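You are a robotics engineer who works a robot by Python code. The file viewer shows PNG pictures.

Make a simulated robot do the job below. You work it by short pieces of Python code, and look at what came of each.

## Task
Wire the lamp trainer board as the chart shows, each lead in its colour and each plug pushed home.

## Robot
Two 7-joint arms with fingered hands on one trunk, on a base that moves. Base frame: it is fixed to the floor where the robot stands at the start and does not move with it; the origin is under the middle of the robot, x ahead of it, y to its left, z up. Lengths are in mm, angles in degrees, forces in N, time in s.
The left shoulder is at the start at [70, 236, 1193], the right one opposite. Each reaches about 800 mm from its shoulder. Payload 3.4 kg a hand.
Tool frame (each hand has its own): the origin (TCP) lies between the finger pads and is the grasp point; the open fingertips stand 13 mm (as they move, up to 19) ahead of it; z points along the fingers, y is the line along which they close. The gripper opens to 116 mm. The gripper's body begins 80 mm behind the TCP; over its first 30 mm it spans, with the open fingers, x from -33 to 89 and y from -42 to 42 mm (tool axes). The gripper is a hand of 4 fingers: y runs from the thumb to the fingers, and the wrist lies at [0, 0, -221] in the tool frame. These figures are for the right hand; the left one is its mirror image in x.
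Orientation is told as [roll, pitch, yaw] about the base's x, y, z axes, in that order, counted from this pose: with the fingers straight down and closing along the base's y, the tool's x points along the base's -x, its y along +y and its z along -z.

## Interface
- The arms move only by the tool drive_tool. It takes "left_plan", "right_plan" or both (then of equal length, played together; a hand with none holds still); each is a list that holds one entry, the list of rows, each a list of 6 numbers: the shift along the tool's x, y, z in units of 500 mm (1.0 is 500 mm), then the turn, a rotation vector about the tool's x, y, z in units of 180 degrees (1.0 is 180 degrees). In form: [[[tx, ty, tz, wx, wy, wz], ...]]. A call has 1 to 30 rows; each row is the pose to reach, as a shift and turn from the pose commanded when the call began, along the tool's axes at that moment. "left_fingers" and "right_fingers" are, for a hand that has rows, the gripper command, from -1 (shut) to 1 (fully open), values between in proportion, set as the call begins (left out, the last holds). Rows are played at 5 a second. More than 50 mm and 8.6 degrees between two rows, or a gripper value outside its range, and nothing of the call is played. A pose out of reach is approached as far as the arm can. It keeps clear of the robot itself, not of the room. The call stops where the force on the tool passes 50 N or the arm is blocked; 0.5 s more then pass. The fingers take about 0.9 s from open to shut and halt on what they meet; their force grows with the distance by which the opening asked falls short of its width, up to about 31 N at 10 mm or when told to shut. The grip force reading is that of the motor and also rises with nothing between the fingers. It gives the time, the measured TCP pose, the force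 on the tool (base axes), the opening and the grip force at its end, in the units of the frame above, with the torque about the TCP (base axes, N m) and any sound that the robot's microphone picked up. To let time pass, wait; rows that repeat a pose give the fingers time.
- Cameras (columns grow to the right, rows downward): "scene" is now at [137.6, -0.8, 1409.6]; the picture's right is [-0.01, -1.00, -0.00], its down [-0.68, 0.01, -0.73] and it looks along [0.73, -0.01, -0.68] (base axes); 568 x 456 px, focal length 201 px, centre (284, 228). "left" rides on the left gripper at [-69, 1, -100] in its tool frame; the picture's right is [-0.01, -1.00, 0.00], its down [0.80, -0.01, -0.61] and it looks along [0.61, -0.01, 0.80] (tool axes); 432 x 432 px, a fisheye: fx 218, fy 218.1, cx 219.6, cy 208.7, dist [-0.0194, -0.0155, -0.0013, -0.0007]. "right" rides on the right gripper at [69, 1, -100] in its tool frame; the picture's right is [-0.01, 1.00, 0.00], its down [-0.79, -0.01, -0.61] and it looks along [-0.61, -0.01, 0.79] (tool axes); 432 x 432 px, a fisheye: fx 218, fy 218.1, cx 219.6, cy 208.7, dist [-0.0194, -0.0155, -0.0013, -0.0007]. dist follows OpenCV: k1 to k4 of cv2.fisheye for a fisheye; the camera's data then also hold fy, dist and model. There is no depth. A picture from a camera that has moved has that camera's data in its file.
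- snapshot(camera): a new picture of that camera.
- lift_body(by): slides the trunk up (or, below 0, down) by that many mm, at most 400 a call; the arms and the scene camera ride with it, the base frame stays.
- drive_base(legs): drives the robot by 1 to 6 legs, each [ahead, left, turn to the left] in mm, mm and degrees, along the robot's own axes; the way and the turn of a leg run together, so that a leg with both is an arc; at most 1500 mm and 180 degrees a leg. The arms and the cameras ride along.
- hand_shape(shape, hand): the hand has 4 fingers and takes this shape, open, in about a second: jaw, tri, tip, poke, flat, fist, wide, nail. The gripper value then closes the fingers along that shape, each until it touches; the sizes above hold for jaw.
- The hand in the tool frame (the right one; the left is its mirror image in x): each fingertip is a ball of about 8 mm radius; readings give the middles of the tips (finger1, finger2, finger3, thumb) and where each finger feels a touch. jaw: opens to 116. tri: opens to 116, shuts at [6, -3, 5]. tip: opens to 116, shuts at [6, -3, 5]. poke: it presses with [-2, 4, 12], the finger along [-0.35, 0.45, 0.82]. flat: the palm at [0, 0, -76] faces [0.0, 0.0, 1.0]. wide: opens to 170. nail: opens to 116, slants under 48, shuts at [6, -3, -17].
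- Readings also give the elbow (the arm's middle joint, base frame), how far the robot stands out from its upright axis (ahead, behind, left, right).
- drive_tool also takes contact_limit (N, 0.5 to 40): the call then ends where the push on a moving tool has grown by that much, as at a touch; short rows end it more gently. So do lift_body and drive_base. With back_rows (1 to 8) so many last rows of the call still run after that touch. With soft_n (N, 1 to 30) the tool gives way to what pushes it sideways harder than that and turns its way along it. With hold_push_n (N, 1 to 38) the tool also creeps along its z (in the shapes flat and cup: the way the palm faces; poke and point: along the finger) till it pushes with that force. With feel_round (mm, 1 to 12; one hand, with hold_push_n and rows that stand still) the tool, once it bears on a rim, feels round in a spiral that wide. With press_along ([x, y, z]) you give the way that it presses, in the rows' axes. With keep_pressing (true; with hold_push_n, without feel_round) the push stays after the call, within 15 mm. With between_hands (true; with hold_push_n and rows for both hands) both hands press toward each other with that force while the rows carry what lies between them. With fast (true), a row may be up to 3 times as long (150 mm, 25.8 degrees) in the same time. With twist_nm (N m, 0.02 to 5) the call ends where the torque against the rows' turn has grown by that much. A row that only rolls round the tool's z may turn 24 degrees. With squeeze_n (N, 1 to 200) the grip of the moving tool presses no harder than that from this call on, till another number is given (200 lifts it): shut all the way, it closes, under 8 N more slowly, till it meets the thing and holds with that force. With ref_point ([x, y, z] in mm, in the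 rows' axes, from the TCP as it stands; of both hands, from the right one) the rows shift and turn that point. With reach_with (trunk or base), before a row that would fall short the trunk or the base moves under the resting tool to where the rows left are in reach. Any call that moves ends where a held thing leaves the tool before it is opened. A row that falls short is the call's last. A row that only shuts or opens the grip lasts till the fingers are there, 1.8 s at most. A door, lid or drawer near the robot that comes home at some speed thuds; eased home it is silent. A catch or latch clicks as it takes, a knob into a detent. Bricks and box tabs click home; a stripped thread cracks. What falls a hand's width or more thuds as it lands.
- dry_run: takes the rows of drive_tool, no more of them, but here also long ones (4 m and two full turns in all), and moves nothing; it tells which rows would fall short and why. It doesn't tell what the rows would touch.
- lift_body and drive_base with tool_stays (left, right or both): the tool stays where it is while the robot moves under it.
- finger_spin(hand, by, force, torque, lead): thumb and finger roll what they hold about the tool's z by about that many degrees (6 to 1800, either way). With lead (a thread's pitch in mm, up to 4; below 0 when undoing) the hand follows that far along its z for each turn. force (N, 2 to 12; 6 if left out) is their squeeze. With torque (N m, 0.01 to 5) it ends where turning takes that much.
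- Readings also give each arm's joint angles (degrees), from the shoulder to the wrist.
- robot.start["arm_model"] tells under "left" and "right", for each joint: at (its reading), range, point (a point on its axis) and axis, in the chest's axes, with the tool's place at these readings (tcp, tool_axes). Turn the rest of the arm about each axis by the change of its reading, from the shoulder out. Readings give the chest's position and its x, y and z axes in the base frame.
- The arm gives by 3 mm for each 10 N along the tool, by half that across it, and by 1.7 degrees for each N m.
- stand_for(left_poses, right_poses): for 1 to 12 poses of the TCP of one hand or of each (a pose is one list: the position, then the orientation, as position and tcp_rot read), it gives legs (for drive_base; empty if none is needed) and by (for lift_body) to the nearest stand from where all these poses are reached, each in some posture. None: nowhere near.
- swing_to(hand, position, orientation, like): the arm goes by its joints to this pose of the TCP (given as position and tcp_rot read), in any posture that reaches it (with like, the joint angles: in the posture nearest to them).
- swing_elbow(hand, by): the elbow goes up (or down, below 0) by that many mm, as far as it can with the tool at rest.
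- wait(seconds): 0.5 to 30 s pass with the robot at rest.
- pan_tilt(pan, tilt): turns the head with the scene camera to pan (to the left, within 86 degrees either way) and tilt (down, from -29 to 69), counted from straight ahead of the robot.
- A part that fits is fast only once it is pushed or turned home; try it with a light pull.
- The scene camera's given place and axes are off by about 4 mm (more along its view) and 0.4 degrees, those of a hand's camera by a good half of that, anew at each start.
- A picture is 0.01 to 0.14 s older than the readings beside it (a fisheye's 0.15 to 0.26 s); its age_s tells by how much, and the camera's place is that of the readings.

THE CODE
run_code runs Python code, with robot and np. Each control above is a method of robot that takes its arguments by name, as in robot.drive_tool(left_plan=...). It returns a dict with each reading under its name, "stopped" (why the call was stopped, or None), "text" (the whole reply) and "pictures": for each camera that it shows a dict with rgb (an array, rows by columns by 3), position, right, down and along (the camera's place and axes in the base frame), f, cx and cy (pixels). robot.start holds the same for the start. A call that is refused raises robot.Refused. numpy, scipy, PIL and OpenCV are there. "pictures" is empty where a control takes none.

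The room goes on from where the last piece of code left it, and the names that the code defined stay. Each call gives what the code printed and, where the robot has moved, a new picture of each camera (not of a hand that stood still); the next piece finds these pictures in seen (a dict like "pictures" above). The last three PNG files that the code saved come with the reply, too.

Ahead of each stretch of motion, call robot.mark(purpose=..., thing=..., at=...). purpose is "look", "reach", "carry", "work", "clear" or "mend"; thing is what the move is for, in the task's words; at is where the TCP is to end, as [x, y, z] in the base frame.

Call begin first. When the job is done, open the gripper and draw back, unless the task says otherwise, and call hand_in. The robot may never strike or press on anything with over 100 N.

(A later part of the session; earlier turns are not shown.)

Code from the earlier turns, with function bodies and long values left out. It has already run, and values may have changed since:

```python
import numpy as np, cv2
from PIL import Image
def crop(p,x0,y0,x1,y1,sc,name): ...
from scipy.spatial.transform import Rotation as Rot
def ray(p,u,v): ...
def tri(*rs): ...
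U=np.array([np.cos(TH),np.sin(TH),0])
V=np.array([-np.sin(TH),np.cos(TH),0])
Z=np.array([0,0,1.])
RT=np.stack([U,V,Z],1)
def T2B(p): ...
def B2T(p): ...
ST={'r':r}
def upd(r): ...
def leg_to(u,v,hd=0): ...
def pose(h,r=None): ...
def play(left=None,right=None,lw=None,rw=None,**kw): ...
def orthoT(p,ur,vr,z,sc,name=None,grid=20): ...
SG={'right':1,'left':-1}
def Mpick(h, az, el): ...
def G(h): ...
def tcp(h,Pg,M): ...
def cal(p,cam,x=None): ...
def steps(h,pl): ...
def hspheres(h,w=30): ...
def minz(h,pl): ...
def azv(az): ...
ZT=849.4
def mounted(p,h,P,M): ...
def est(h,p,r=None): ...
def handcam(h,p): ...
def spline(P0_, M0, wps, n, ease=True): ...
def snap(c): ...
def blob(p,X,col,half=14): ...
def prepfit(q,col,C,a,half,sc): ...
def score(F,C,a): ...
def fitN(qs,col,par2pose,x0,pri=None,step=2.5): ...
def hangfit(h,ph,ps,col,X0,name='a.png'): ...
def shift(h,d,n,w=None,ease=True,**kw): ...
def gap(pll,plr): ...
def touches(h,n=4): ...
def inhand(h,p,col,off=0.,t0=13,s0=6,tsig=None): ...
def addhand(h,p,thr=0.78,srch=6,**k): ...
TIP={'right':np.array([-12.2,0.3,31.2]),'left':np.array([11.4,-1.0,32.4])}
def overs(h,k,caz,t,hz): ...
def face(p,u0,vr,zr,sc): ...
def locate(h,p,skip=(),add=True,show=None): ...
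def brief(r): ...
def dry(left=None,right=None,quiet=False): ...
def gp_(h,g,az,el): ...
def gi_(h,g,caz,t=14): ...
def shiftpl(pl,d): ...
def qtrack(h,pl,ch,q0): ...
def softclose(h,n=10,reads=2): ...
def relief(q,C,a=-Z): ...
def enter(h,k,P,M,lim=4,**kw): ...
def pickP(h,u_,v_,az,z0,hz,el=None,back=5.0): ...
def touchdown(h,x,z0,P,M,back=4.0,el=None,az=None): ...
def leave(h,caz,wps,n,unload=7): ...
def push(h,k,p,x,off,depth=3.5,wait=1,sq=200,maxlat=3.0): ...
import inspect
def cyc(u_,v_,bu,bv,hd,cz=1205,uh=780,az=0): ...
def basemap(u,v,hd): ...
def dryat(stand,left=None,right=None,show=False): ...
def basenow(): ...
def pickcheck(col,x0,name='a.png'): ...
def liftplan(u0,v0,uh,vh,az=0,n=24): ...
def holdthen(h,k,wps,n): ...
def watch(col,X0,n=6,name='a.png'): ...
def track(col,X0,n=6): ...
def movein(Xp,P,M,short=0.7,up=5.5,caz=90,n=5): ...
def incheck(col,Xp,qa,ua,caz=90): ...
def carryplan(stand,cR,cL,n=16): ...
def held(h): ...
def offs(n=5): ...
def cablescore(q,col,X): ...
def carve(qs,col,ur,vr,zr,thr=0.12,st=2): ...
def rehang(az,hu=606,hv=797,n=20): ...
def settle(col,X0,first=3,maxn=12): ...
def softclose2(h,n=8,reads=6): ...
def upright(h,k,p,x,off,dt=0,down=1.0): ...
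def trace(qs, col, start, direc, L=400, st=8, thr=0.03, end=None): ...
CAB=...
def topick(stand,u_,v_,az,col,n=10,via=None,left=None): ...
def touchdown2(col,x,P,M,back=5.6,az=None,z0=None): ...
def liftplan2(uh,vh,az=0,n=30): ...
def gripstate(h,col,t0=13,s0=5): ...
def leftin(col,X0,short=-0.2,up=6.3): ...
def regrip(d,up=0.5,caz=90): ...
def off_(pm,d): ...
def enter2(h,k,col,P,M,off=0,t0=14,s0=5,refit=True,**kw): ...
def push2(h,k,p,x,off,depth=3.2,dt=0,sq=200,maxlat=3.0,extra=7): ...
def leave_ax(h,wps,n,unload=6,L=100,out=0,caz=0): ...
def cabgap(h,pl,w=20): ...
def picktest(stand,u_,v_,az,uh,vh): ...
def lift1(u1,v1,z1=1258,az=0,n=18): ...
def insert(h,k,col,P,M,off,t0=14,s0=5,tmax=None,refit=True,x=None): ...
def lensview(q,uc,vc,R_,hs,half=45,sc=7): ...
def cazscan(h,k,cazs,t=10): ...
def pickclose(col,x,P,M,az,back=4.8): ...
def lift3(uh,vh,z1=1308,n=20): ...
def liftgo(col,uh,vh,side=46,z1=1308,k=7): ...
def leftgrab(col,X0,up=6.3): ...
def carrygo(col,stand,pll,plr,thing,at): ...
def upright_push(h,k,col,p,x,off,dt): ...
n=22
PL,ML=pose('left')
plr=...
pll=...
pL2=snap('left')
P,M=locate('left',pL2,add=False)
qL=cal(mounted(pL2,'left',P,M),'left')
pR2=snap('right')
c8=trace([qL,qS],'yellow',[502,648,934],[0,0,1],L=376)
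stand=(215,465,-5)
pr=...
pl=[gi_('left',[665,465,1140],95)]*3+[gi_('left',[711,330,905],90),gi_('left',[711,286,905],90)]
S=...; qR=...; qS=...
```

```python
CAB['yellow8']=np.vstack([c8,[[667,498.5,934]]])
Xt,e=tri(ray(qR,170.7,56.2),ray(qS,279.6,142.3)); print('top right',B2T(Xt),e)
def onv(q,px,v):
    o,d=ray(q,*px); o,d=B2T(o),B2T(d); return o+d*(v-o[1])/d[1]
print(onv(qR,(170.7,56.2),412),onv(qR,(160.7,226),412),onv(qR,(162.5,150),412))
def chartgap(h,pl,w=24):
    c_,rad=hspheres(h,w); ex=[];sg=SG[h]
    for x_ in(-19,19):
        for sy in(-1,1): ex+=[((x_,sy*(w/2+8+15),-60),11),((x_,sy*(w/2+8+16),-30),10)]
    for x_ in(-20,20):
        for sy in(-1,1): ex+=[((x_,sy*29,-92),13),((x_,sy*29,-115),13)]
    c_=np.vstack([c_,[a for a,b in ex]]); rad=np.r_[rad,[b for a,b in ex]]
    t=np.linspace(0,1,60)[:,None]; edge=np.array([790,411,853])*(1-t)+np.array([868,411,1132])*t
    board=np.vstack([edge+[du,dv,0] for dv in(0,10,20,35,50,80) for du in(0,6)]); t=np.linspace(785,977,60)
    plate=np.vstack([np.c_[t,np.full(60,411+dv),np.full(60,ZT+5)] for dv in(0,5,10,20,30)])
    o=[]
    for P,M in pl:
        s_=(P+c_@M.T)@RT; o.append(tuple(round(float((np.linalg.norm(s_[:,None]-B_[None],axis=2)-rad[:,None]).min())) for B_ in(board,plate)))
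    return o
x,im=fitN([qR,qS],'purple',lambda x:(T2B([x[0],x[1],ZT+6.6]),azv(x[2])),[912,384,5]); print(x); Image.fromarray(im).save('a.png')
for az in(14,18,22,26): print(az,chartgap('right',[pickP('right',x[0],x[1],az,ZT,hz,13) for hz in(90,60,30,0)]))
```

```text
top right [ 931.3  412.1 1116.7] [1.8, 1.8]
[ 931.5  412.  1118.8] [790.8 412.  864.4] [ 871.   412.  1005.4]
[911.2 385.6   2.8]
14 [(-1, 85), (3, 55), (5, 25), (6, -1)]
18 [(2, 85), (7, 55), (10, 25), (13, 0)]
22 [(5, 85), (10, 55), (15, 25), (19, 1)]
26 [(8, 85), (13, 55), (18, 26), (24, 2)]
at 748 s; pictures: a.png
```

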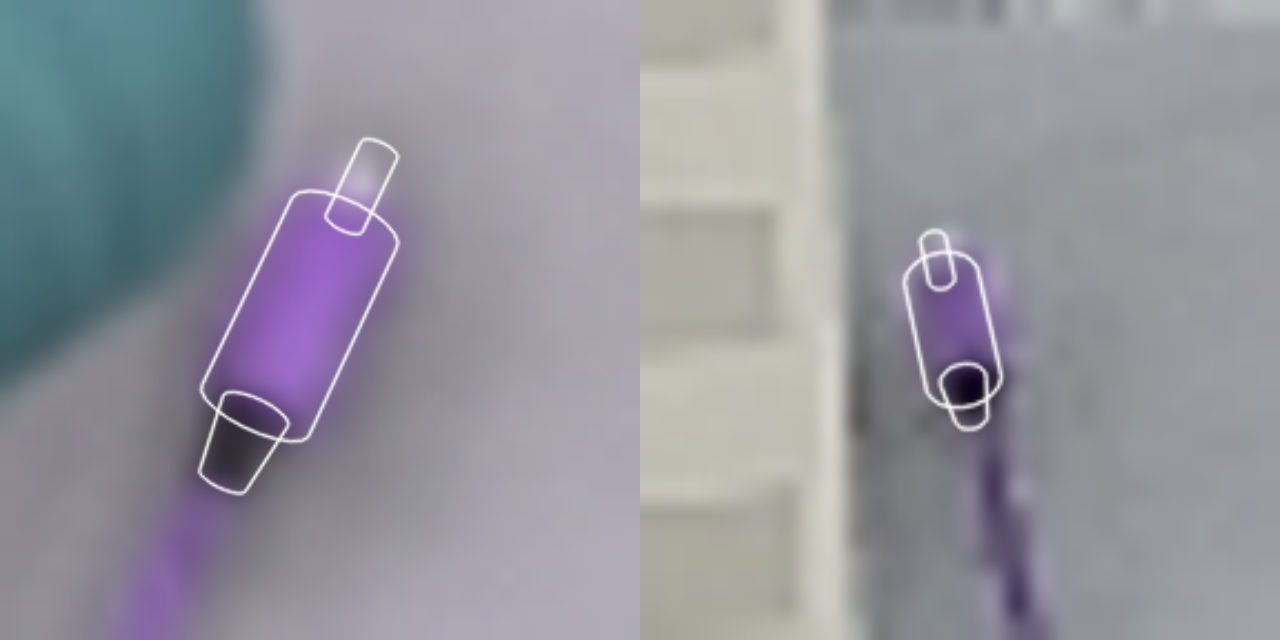

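```python
src=inspect.getsource(chartgap).replace('np.array([790,411,853])*(1-t)+np.array([868,411,1132])*t','np.array([784,411,853])*(1-t)+np.array([933,411,1121])*t'); exec(src)
for az in(18,22,26): print(az,chartgap('right',[pickP('right',x[0],x[1],az,ZT,hz,13) for hz in(90,60,40,30,20,10,0)],22))
AZP=23
Pp,Mp=pickP('right',x[0]-2,x[1]-14,AZP,ZT,26,13)
plr=spline(*pose('right'),[pickP('right',x[0]-32,x[1]-62,26,ZT,115,20),(Pp,Mp)],10)
print(steps('right',plr),chartgap('right',plr,22),minz('right',plr),gap([pose('left')]*10,plr)[0],cabgap('right',plr)['orange4'])
```

```text
18 [(-8, 85), (-6, 55), (1, 35), (2, 26), (5, 16), (8, 7), (9, 1)]
22 [(-5, 85), (-6, 55), (3, 35), (6, 26), (8, 16), (11, 8), (14, 2)]
26 [(-2, 85), (-3, 55), (3, 36), (7, 26), (12, 17), (14, 8), (17, 3)]
(np.float64(29.98823958639741), np.float64(2.7221746961939295)) [(134, 255), (115, 233), (96, 208), (79, 182), (66, 156), (59, 131), (50, 105), (35, 78), (21, 52), (15, 29)] [240, 218, 194, 168, 142, 115, 90, 66, 44, 25] [159, 163, 167, 175, 183, 192, 195, 198, 202, 208] [185, 179, 175, 172, 172, 172, 163, 146, 127, 111]
at 748 s; pictures: none, as the robot has not moved
```

```python
if dry(None,plr):
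    r=play(right=plr,rw=23)
    p=snap('right'); q,P,M=handcam('right',p)
    x,im=fitN([q],'purple',lambda x:(T2B([x[0],x[1],ZT+6.6]),azv(x[2])),x); print(x,B2T(P+M@G('right'))); Image.fromarray(im).save('a.png')
    crop(p,0,100,280,340,4,'b.png'); orthoT(q,(860,1000),(340,460),ZT,6,'t.png',10)
```

```text
t 750.7 stopped None heard None
left G [ 665.6  469.2 1140.9] F [1.0, 0.7, 0.3] w 20.7 g 0.1 q [93, 35, -68, 102, -79, 99, 80] touch None
right G [903.9 370.9 881. ] F [0.7, -0.3, -0.6] w 23.9 g 0.0 q [37, 16, -51, 66, -6, -10, 134] touch None
[911.9 384.1   2.5] [904.  370.5 881.5]
at 751 s; pictures: scene, right, a.png, b.png, t.png
```

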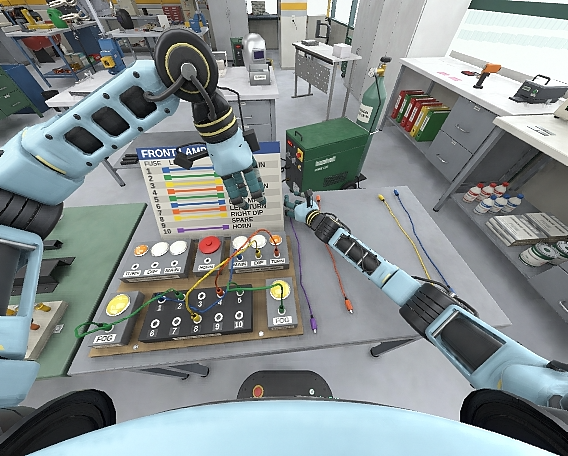

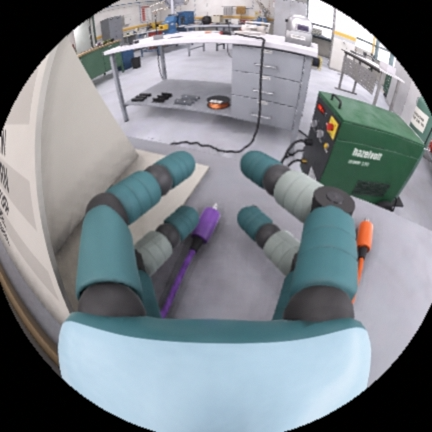

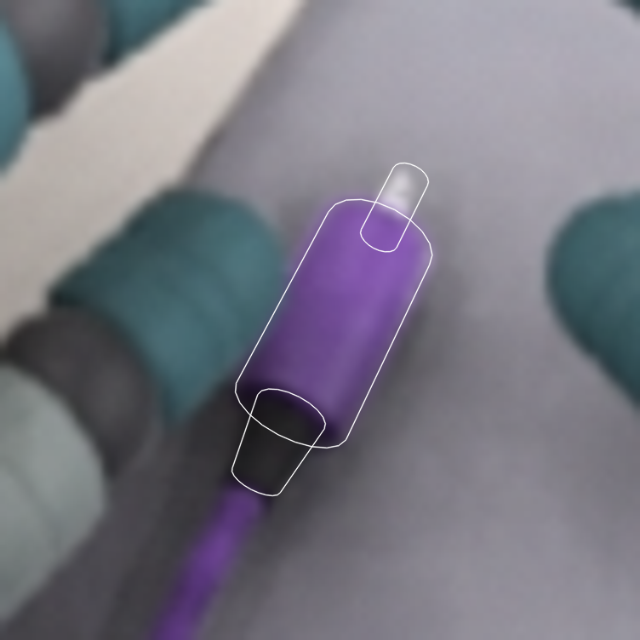

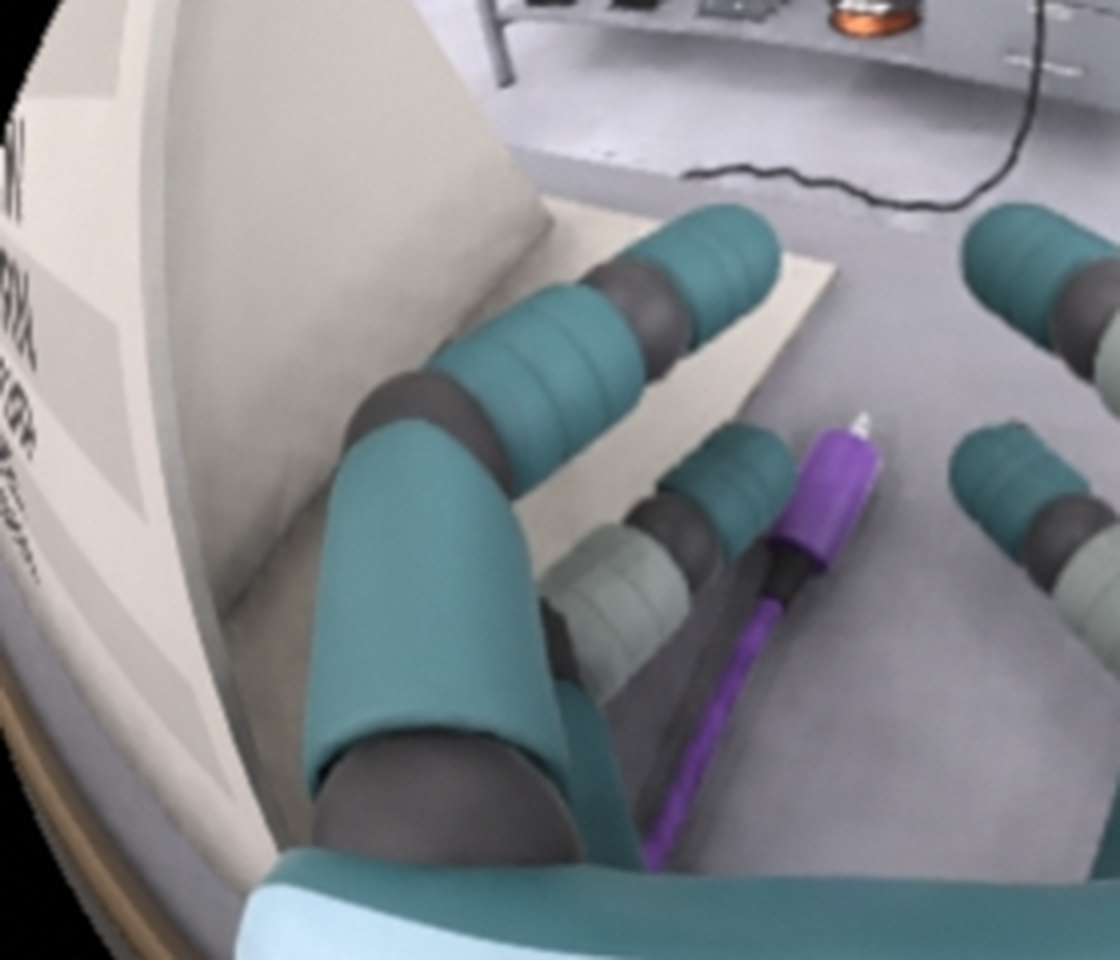

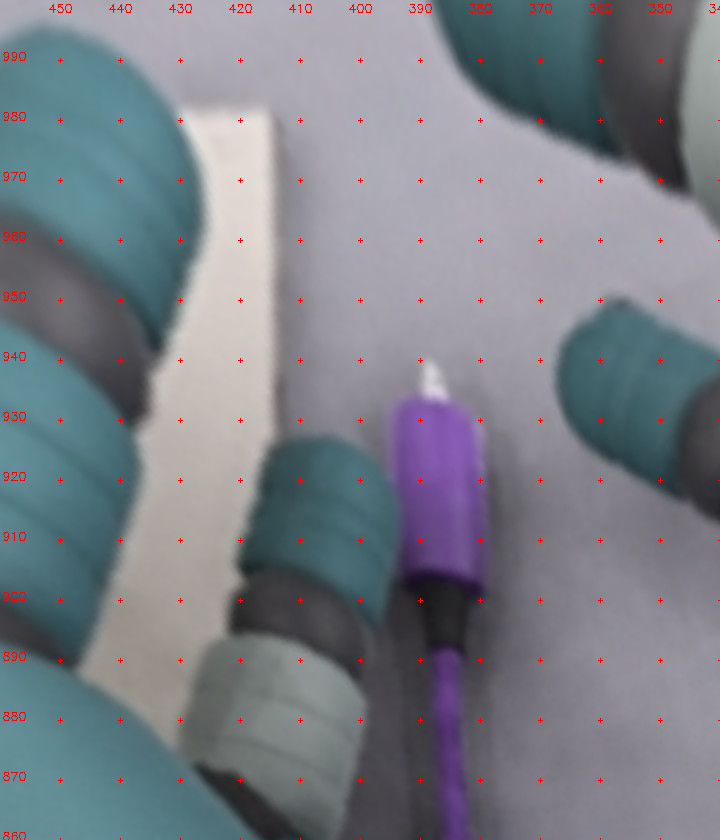

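```python
tst=[pickP('right',x[0],x[1],20,ZT,hz,13,4.5) for hz in(6,0,-3)]; print(chartgap('right',tst,23),dry(None,tst))
xx=touchdown2('purple',x,P,M,back=4.5,az=20)
p=snap('right'); q,P,M=handcam('right',p); g=P+M@G('right')
x2,im=fitN([q],'purple',lambda x:(T2B([x[0],x[1],g[2]-0.9]),azv(x[2])),x); d=T2B([x2[0],x2[1],g[2]])-g; print(x2,'ahead',d@azv(x2[2]),'left',d@azv(x2[2]+90)); Image.fromarray(im).save('a.png')
```

```text
[(12, 5), (13, 2), (14, 0)] True
t 751.8 stopped None heard None
left G [ 665.7  469.4 1140.9] F [0.4, -0.9, -0.1] w 20.7 g 0.0 q [93, 35, -68, 102, -79, 99, 80] touch None
right G [908.5 382.5 863.6] F [-0.1, -0.2, 0.2] w 23.9 g 0.1 q [32, 7, -40, 60, -16, -8, 131] touch None
at 6 mm: plug [911.5 384.5   2.5] corr [-0.6  1.2  0. ] height 6.6
t 753.6 stopped stopped in row 7 (right hand): the force on the tool changed by as much as was asked; the commanded pose now lies on the row's line, as far along as the tool got heard None
left G [ 665.7  469.2 1140.7] F [0.4, -0.2, -0.1] w 20.7 g 0.0 q [93, 35, -68, 102, -80, 99, 79] touch None
right G [905.6 382.1 856.9] F [-0.4, -0.7, 1.4] w 23.4 g 0.1 q [32, 5, -39, 59, -17, -7, 131] touch [None, [-25.6, 20.3, 6.3], [-25.0, -19.7, 5.6], None]
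in hand [-1.7  6.2 14.4 18. ]
[911.3 384.2   2. ] ahead 5.016243832190967 left 1.4325600378938457
at 754 s; pictures: scene, right, a.png
```

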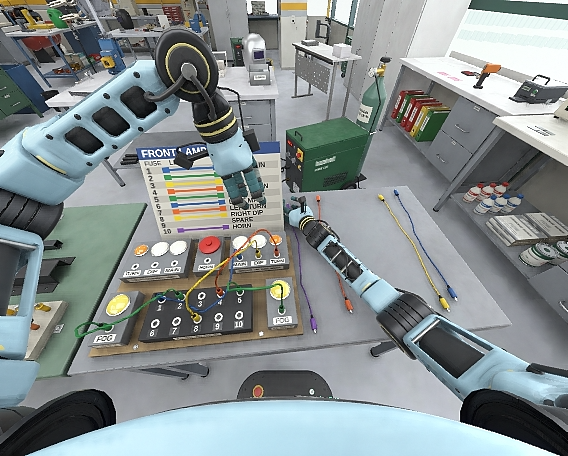

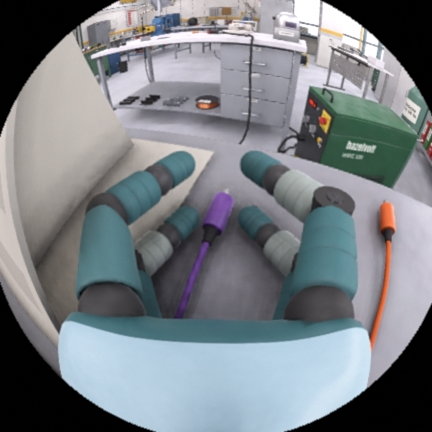

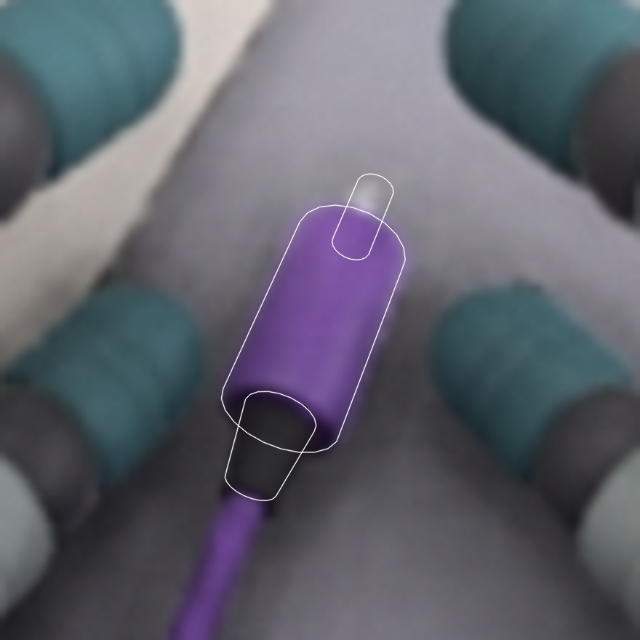

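```python
offR=softclose2('right',10,5); print(ST['r']['right_touch'])
p=snap('right'); xr,tipr,a,im=inhand('right',p,'purple',offR or 0,13,5,3); print(xr,tipr); Image.fromarray(im).save('b.png')
```

```text
grip 10.5 per read [0.2, -0.3, 0.4, -0.7, -0.4, 0.3] off -0.09 tips x 19.15
[None, [-18.8, 8.8, 5.4], [-18.9, -7.0, 3.7], None]
[ 0.2  4.6 14.4  6.5] [-12.4   3.3  30.1]
at 758 s; pictures: scene, right, b.png
```

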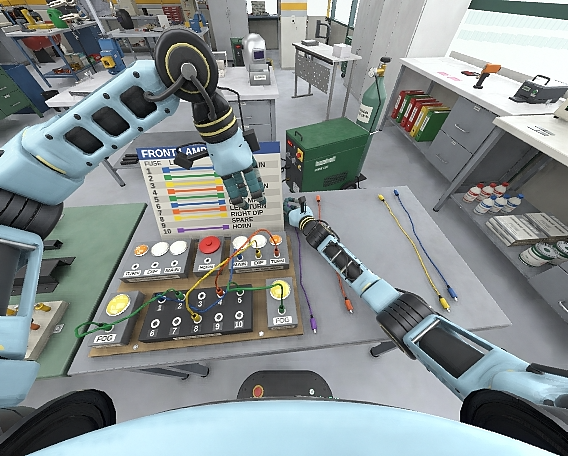

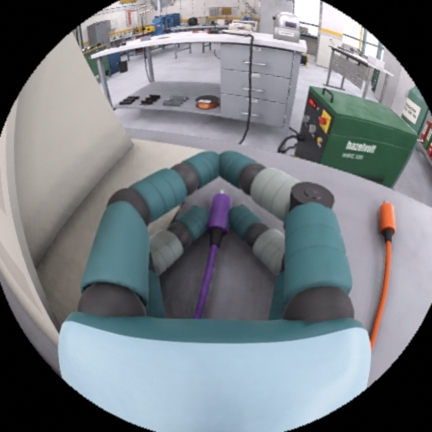

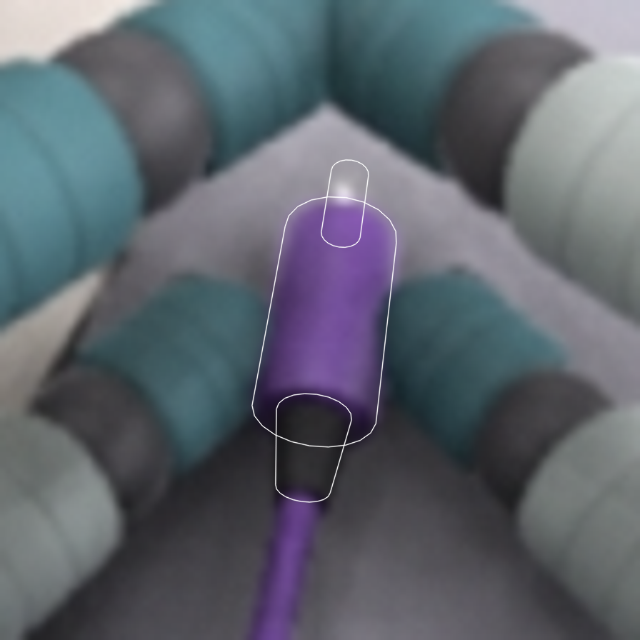

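```python
from scipy.interpolate import PchipInterpolator as PI
P,M=pose('right'); g0=B2T(P+M@G('right')); uh,vh,z1=772,292,1308; n=22
fz=PI(np.array([0,2,4,8,13,17,22])/22,[g0,g0+[-1,-8,12],g0+[-3,-36,45],[888,308,1020],[845,294,1165],[795,292,1255],[uh,vh,z1]])
rv=Rot.from_matrix(M.T@Mpick('right',0,0)).as_rotvec(); plr=[]
for t in np.arange(1,n+1)/n:
    m=M@Rot.from_rotvec(rv*np.clip((t-0.2)/0.65,0,1)).as_matrix(); plr.append((tcp('right',T2B(fz(t)),m),m))
pll=holdthen('left',10,[gi_('left',[690,425,1120],95),gi_('left',[702,375,1015],92),gi_('left',[uh-59,vh+50,z1-392],90)],n)
print(steps('right',plr),steps('left',pll),gap(pll,plr)[0],chartgap('right',plr,14),chartgap('left',pll,30),{k:min(v) for k,v in cabgap('left',pll,30).items()},{k:min(v) for k,v in cabgap('right',plr,14).items()})
print(dry(pll,plr))
```

```text
(np.float64(33.96751953701894), np.float64(1.6404697021776729)) (np.float64(28.15096840398401), np.float64(0.6635250427095495)) [210, 207, 206, 203, 196, 186, 177, 169, 161, 156, 138, 123, 105, 96, 92, 84, 72, 72, 83, 100, 119, 137] [(15, 9), (19, 19), (23, 37), (33, 61), (43, 87), (55, 118), (67, 150), (77, 180), (85, 207), (94, 236), (106, 264), (120, 290), (135, 315), (153, 339), (174, 363), (195, 384), (211, 401), (224, 415), (236, 428), (247, 439), (255, 448), (260, 454)] [(214, 294), (214, 294), (214, 294), (214, 294), (214, 294), (214, 294), (214, 294), (214, 294), (214, 294), (214, 294), (202, 283), (190, 269), (179, 255), (167, 236), (153, 213), (138, 188), (123, 162), (109, 139), (96, 118), (83, 99), (72, 83), (63, 71)] {'green2': 238, 'blue1': 91, 'green5': 136, 'orange4': 24, 'yellow8': 48} {'green2': 362, 'blue1': 196, 'green5': 188, 'orange4': 90, 'yellow8': 143}
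True
at 758 s; pictures: scene
```

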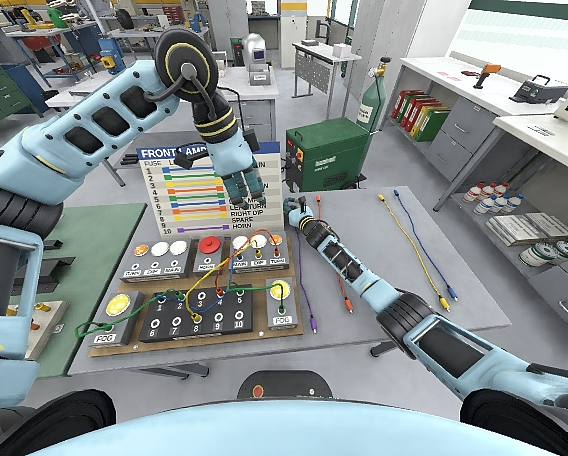

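```python
pll=holdthen('left',13,[gi_('left',[692,425,1122],95),gi_('left',[705,385,1045],92)],n)
robot.mark(purpose="carry",thing="purple lead",at=list(plr[-1][0]))
if dry(pll,plr):
    r=play(left=pll,right=plr,lw=30); X0=T2B([uh-59,vh,z1-408])
    for i in range(2):
        upd(robot.wait(seconds=24)); gripstate('right','purple')
    for i in range(4):
        ph=snap('left'); q,P,M=handcam('left',ph); print(blob(q,X0,'purple',40)); upd(robot.wait(seconds=0.5))
    S=snap('scene')
```

```text
t 763.0 stopped None heard None
left G [ 705.9  383.9 1043.6] F [-0.1, 0.1, 0.2] w 29.5 g 0.1 q [86, 19, -77, 86, -91, 88, 74] touch None
right G [ 772.4  289.6 1306.4] F [-0.4, 0.5, 0.0] w 1.9 g 10.1 q [60, 27, -35, 127, 6, -83, 133] touch [None, [-17.8, 7.3, 5.0], [-19.4, -6.9, 3.5], None]
right 787.3 [ 0.2  4.6 18.9  2.7] [None, [-17.4, 6.6, 5.1], [-18.7, -7.1, 3.8], None]
right 811.3 [ 0.2  4.6 19.   2.5] [None, [-18.5, 7.2, 5.3], [-19.7, -6.9, 4.3], None]
[220.2 167.7]
[220.2 167.8]
[220.3 167.8]
[220.3 167.8]
at 813 s; pictures: scene, right, left
```

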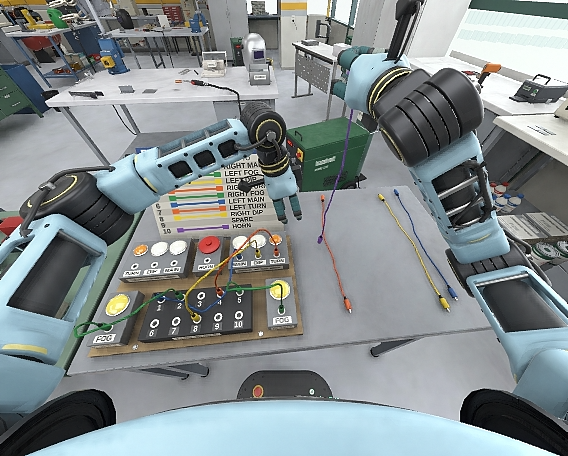

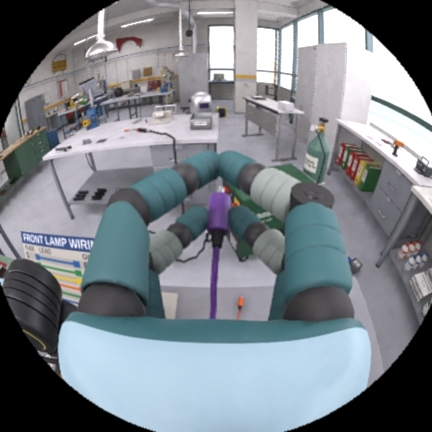

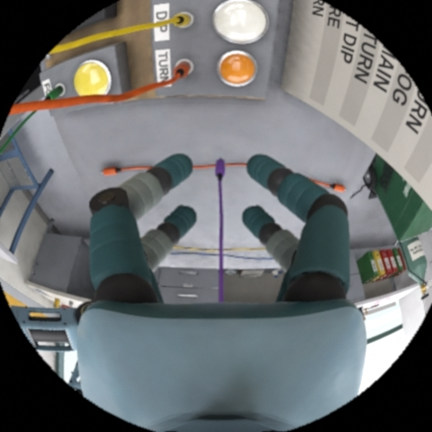

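```python
def leftnear(col,X0,ph,S):
    qa,P,M=handcam('left',ph); qs=cal(S,'scene')
    Xb,e=tri(ray(qa,*blob(qa,X0,col,30)),ray(qs,*blob(qs,X0,col,10))); print(B2T(Xb),e); g=B2T(Xb)
    pll=spline(*pose('left'),[gi_('left',[g[0]-2,g[1]+55,g[2]+55],91),gi_('left',[g[0],g[1]+33,g[2]+8],90)],8)
    robot.mark(purpose="reach",thing="the lead's other plug",at=list(gi_('left',[g[0],g[1],g[2]+6],90)[0]))
    print({k:min(v) for k,v in cabgap('left',pll,30).items()})
    if dry(pll) and max(e)<4: r=play(left=pll); return Xb
X0=leftnear('purple',X0,ph,S)
offL=leftgrab('purple',X0)
```

```text
[711.5 301.3 897.5] [0.2, 0.2]
{'green2': 249, 'blue1': 90, 'green5': 142, 'orange4': 22, 'yellow8': 47}
t 815.4 stopped None heard None
left G [710.9 334.4 905.2] F [0.0, -0.4, 0.3] w 29.5 g 0.1 q [75, 9, -85, 72, -100, 75, 67] touch None
right G [ 772.5  288.7 1307.9] F [-0.4, -1.0, -0.2] w 1.9 g 9.8 q [60, 27, -35, 127, 6, -83, 133] touch [None, [-17.1, 7.4, 4.9], [-18.5, -6.8, 4.1], None]
[219.3, 236.2] [219.2, 235.9] [219.4, 235.7] 
blob [711.6 300.  897.3] [0.2, 0.2] fit [711.8 299.4 899.2] grip now [711.5 334.2 905.4]
t 818.3 stopped None heard None
left G [710.3 299.7 903.7] F [0.4, 0.0, 0.0] w 29.5 g 0.0 q [75, 1, -86, 64, -100, 74, 67] touch None
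right G [ 772.4  288.6 1308. ] F [0.1, 0.0, -0.2] w 1.9 g 10.3 q [60, 27, -35, 127, 6, -83, 133] touch [None, [-18.2, 7.4, 4.9], [-19.9, -7.0, 3.8], None]
sleeve px [219.5 231.5] plug-grip [ 0.7  0.2 -6.5]
grip 8.3 per read [3.5, 3.0, 2.2, 2.9, 3.7, 2.7, 3.4, 3.5] off 3.11 tips x 19.35
[ 0.7  4.6 17.6 -0.7] [ 7.8  0.3 28.9]
at 824 s; pictures: scene, left, b.png, a.png
```

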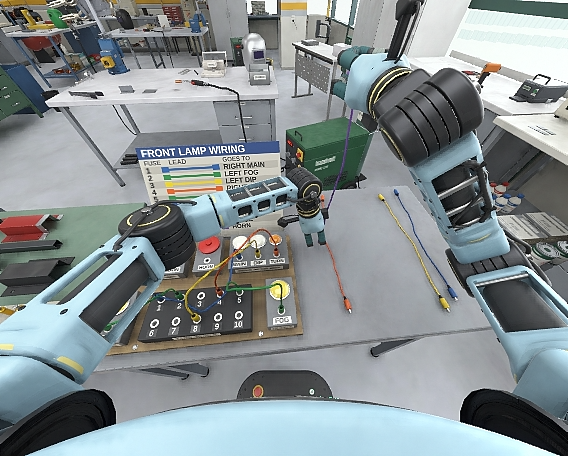

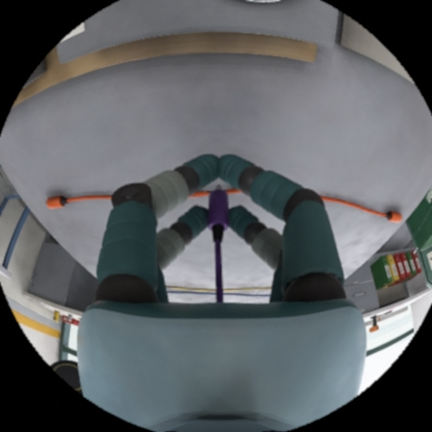

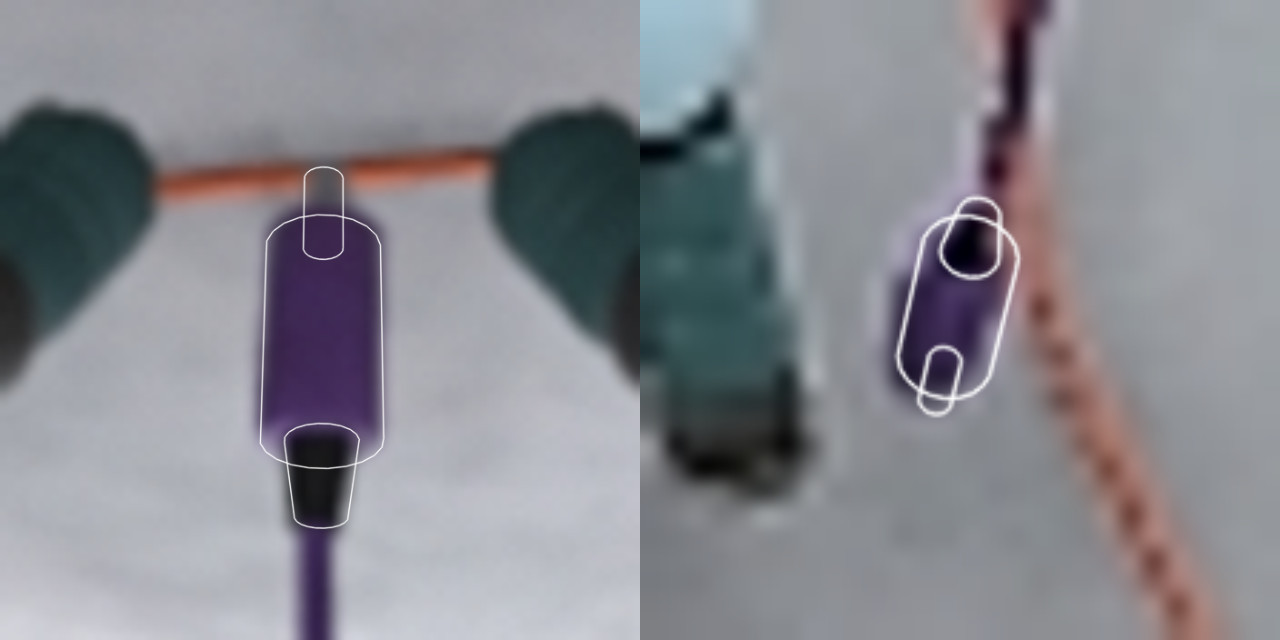

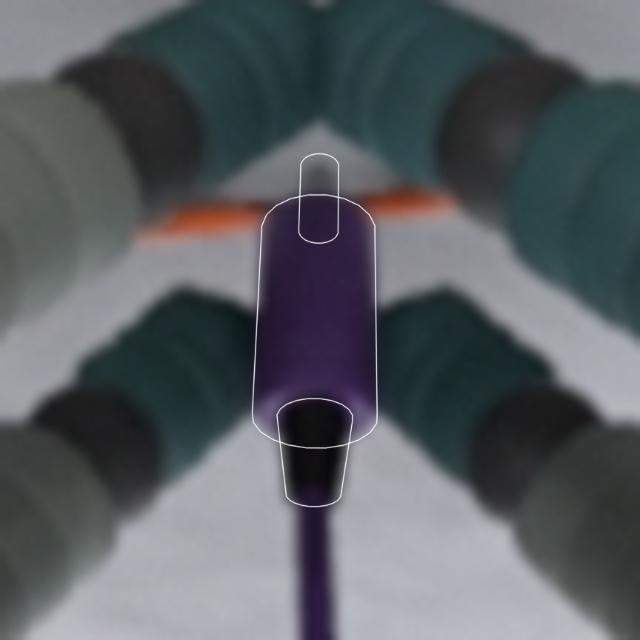

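```python
offL=regrip(2.8,up=1.0)
p=snap('left'); xl,tipl,a,im=inhand('left',p,'purple',offL or 0,14,5,3); print(xl,tipl); TIP['left']=tipl; Image.fromarray(im).save('a.png')
```

```text
t 825.3 stopped None heard None
left G [710.2 302.9 905.3] F [0.2, -0.1, 0.3] w 20.6 g 0.0 q [75, 2, -85, 65, -100, 74, 67] touch None
right G [ 772.5  288.6 1307.9] F [-0.6, 0.1, 0.3] w 1.9 g 9.6 q [60, 27, -35, 127, 6, -83, 133] touch [None, [-18.3, 6.8, 5.0], [-19.1, -6.5, 4.0], None]
sleeve px [220.3 232. ]
grip 8.1 per read [-1.3, -2.0, -0.9, -1.0, -0.7, -1.3, -0.7, -0.4] off -1.05 tips x 19.15
[ 0.4  5.7 17.  -0.1] [11.8  0.3 31.3]
at 832 s; pictures: scene, a.png
```

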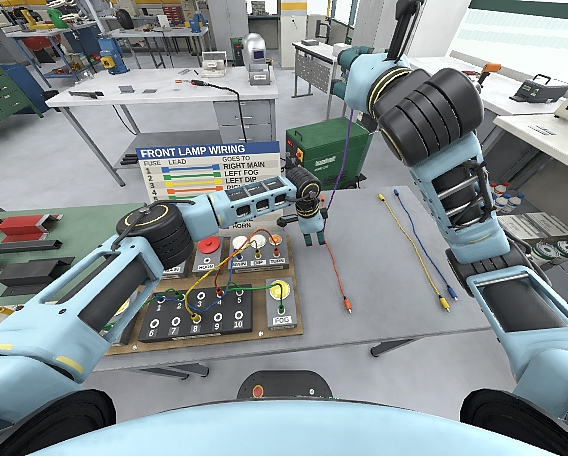

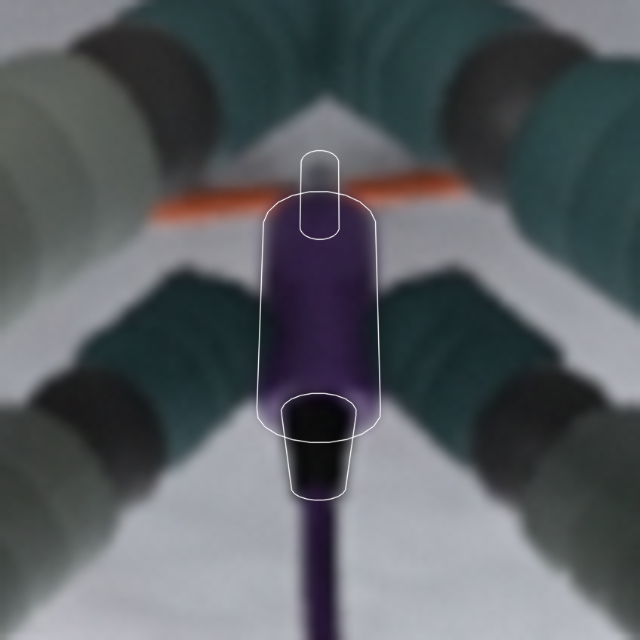

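```python
upd(robot.wait(seconds=4)); o=offs(12)
TIP['right']=np.array([-10.0,1.3,29.8])
cazscan('left','10',(130,145,160,175)); cazscan('right','H',(60,70,80))
for stand in[(200,510,22),(190,540,18)]:
    f,finv=basemap(*stand)
    cR=gi_('right',[680,665,1105],68,12); cL=gi_('left',[470,575,1140],150,20)
    pll,plr=carryplan(stand,cR,cL,20)
    print([B2T(f(*c_)[0]+f(*c_)[1]@G(h)) for h,c_ in(('right',cR),('left',cL))],steps('right',plr),steps('left',pll),gap(pll,plr))
    seqR=[f(*a) for a in(cR,overs('right','H',70,12,60),overs('right','H',70,11,20),overs('right','H',70,8,-10))]
    seqL=[f(*a) for a in(cL,off_(overs('left','10',158,15,100),-U*25+V*15),overs('left','10',158,15,20),overs('left','10',158,14,-10))]
    print(dry(pll+seqL,plr+seqR))
```

```text
left mean [19.57, 7.07, 4.51] off -1.2
right mean [18.45, 6.95, 4.52] off 1.2
== left 10
130 {'blue1': (-11, -3), 'green5': (-8, 5), 'yellow8': (2, 21)}
145 {'blue1': (-7, -5), 'green5': (-7, 3), 'yellow8': (7, 30)}
160 {'blue1': (1, 1), 'green5': (-5, 0), 'yellow8': (14, 39)}
175 {'blue1': (10, 10), 'green5': (-12, -4)}
== right H
60 {}
70 {}
80 {}
[array([ 708.5,  377.6, 1105. ]), array([ 480.7,  394.3, 1140. ])] (np.float64(21.406189174366002), np.float64(6.1795741202048635)) (np.float64(20.87682591596162), np.float64(1.892452659905043)) ([123, 110, 100, 93, 90, 89, 89, 93, 96, 102, 111, 123, 137, 152, 167, 169, 169, 170, 172, 174], [394, 380, 365, 351, 336, 323, 310, 298, 287, 277, 268, 261, 255, 249, 244, 241, 237, 235, 233, 231])
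True
[array([ 710.4,  381. , 1105. ]), array([ 481.9,  381.8, 1140. ])] (np.float64(21.64373085965185), np.float64(6.244144291854746)) (np.float64(20.64367049195869), np.float64(2.1186063684174674)) ([122, 110, 99, 91, 88, 86, 85, 89, 91, 97, 107, 119, 133, 149, 164, 168, 169, 170, 172, 174], [394, 380, 366, 351, 337, 323, 310, 298, 287, 277, 269, 261, 254, 249, 244, 240, 237, 235, 233, 231])
True
at 843 s; pictures: scene
```

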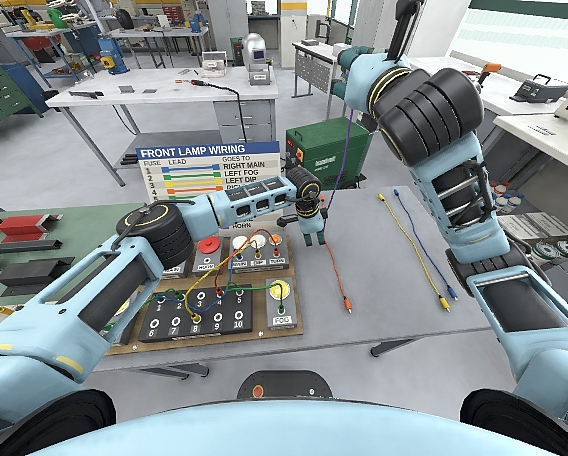

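```python
offL=regrip(-1.0,up=-0.3)
p=snap('left'); xl,tipl,a,im=inhand('left',p,'purple',offL or 0,14,5,3); print(xl,tipl); TIP['left']=tipl; Image.fromarray(im).save('a.png')
stand=(195,520,20); f,finv=basemap(*stand)
cR=gi_('right',[680,665,1105],68,12); cL=gi_('left',[470,575,1140],150,20)
pll,plr=carryplan(stand,cR,cL,20); eL=f(*cL); print(B2T(eL[0]+eL[1]@G('left')))
pll=spline(*pose('left'),[gi_('left',[630,315,935],93),gi_('left',[540,322,1030],105,16),gi_('left',[495,345,1120],117,19),eL],20)
print(steps('left',pll),gap(pll,plr),{k:min(v) for k,v in cabgap('left',pll,14).items()},{k:min(v) for k,v in cabgap('right',plr,14).items()},min(a for a,b in chartgap('right',plr,14)))
```

```text
t 843.9 stopped None heard None
left G [710.6 300.8 905.5] F [0.3, -0.4, -1.1] w 21.0 g 0.1 q [75, 2, -85, 64, -100, 74, 67] touch None
right G [ 772.4  288.7 1307.9] F [-1.0, 0.2, -0.8] w 1.9 g 9.9 q [60, 27, -35, 127, 6, -83, 133] touch [None, [-18.0, 6.7, 4.5], [-19.4, -6.7, 4.1], None]
sleeve px [219.8 231. ]
grip 8.3 per read [1.5, 1.4, 0.1, 0.5, 1.0, 1.0, 0.7, 0.9] off 0.91 tips x 19.3
[-0.1  6.4 16.3 -1.5] [10.  -0.9 31.4]
[ 483.1  392.6 1140. ]
(np.float64(22.99476519771221), np.float64(2.5312714253582107)) ([120, 105, 92, 82, 76, 67, 62, 59, 56, 59, 69, 83, 102, 122, 144, 164, 169, 170, 171, 174], [394, 379, 364, 349, 334, 319, 305, 291, 279, 269, 261, 254, 250, 248, 246, 244, 239, 235, 232, 231]) {'green2': 235, 'blue1': 100, 'green5': 14, 'orange4': 7, 'yellow8': 48} {'green2': 326, 'blue1': 188, 'green5': 198, 'orange4': 94, 'yellow8': 133} 113
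at 850 s; pictures: scene, left, a.png
```

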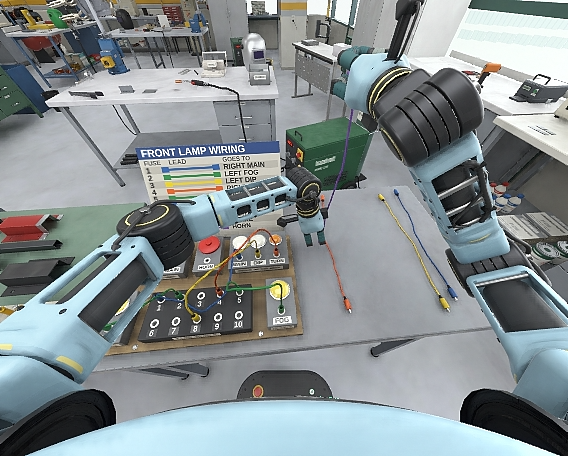

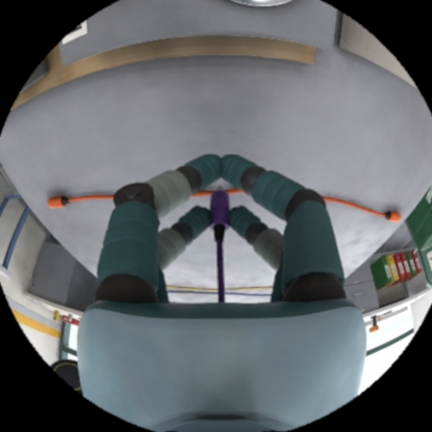

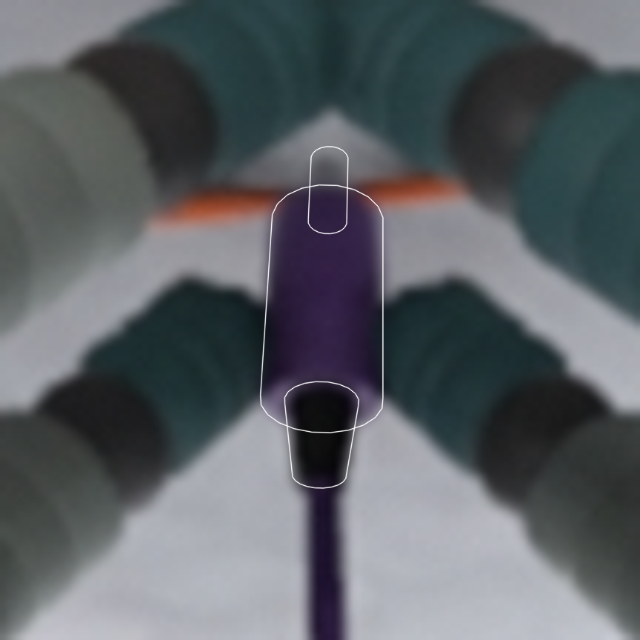

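```python
pll=spline(*pose('left'),[gi_('left',[620,300,930],93),gi_('left',[528,305,1025],105,16),gi_('left',[488,335,1122],117,19),eL],20)
g_=gap(pll,plr); cg={k:min(v) for k,v in cabgap('left',pll,14).items()}; print(steps('left',pll),g_,cg)
seqR=[f(*a) for a in(cR,overs('right','H',70,12,60),overs('right','H',70,11,20),overs('right','H',70,8,-10))]
seqL=[f(*a) for a in(cL,off_(overs('left','10',158,15,100),-U*25+V*15),overs('left','10',158,15,20),overs('left','10',158,14,-10))]
if min(g_[0])>45 and min(cg.values())>12 and dry(pll+seqL,plr+seqR):
    o,L_,R_=carrygo('purple',stand,pll,plr,"purple lead to fuse 10 and HORN",overs('right','H',70,11,20)[0])
    S=snap('scene'); crop(S,170,110,450,360,4.5,'t.png')
```

```text
(np.float64(24.479242539545524), np.float64(2.4815011863950143)) ([120, 106, 95, 87, 78, 72, 69, 64, 64, 70, 80, 95, 112, 132, 153, 173, 178, 177, 175, 174], [395, 382, 369, 356, 344, 332, 319, 307, 296, 287, 278, 271, 265, 261, 258, 254, 248, 242, 236, 231]) {'green2': 250, 'blue1': 113, 'green5': 15, 'orange4': 15, 'yellow8': 62}
t 855.7 stopped None heard None
left G [ 483.   396.  1136.7] F [0.8, 0.3, -1.2] w 4.4 g 8.2 q [97, 18, -64, 134, -85, 97, 156] touch [None, [19.2, 7.4, 3.7], [19.0, -7.3, 5.4], None]
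right G [ 711.9  386.8 1103.8] F [-1.1, 0.2, -0.2] w 1.9 g 10.3 q [97, -2, -78, 49, 88, -115, 95] touch [None, [-18.1, 6.7, 4.7], [-19.3, -7.0, 4.0], None]
t 857.5 stopped None heard None
left G [ 470.   573.8 1136.8] F [-0.3, 0.0, -0.6] w 4.4 g 7.5 q [97, 18, -64, 134, -85, 97, 156] touch [None, [18.5, 6.6, 4.3], [17.7, -7.3, 4.7], None]
right G [ 680.5  662.  1102.8] F [0.4, -1.0, -0.4] w 1.9 g 10.1 q [97, -2, -78, 49, 88, -115, 95] touch [None, [-17.9, 6.4, 5.3], [-18.6, -7.2, 4.2], None]
[197.1 518.4  19.9]
left mean [18.31, 6.94, 3.98] off 1.4
right mean [18.68, 6.87, 4.36] off 0.7
left x [-0.2  5.  16.9 -0.2] tip [ 9.6 -0.3 29.9]
rings ['6', '7', '9', '10', 'LM', 'LD', 'LT', 'H'] corr [-0.8 -0.4 -0.1] [-0.02, 0.04, -0.04] rms px 0.05
right x [ 0.2  3.8 19.1  1.1] tip [-9.8  0.7 28.6]
rings ['6', '7', '3', '9', 'LM', 'LD', 'H'] corr [ 0.1 -1.   0.6] [-0.05, -0.0, 0.05] rms px 0.09
at 860 s; pictures: scene, right, left, b.png, t.png
```

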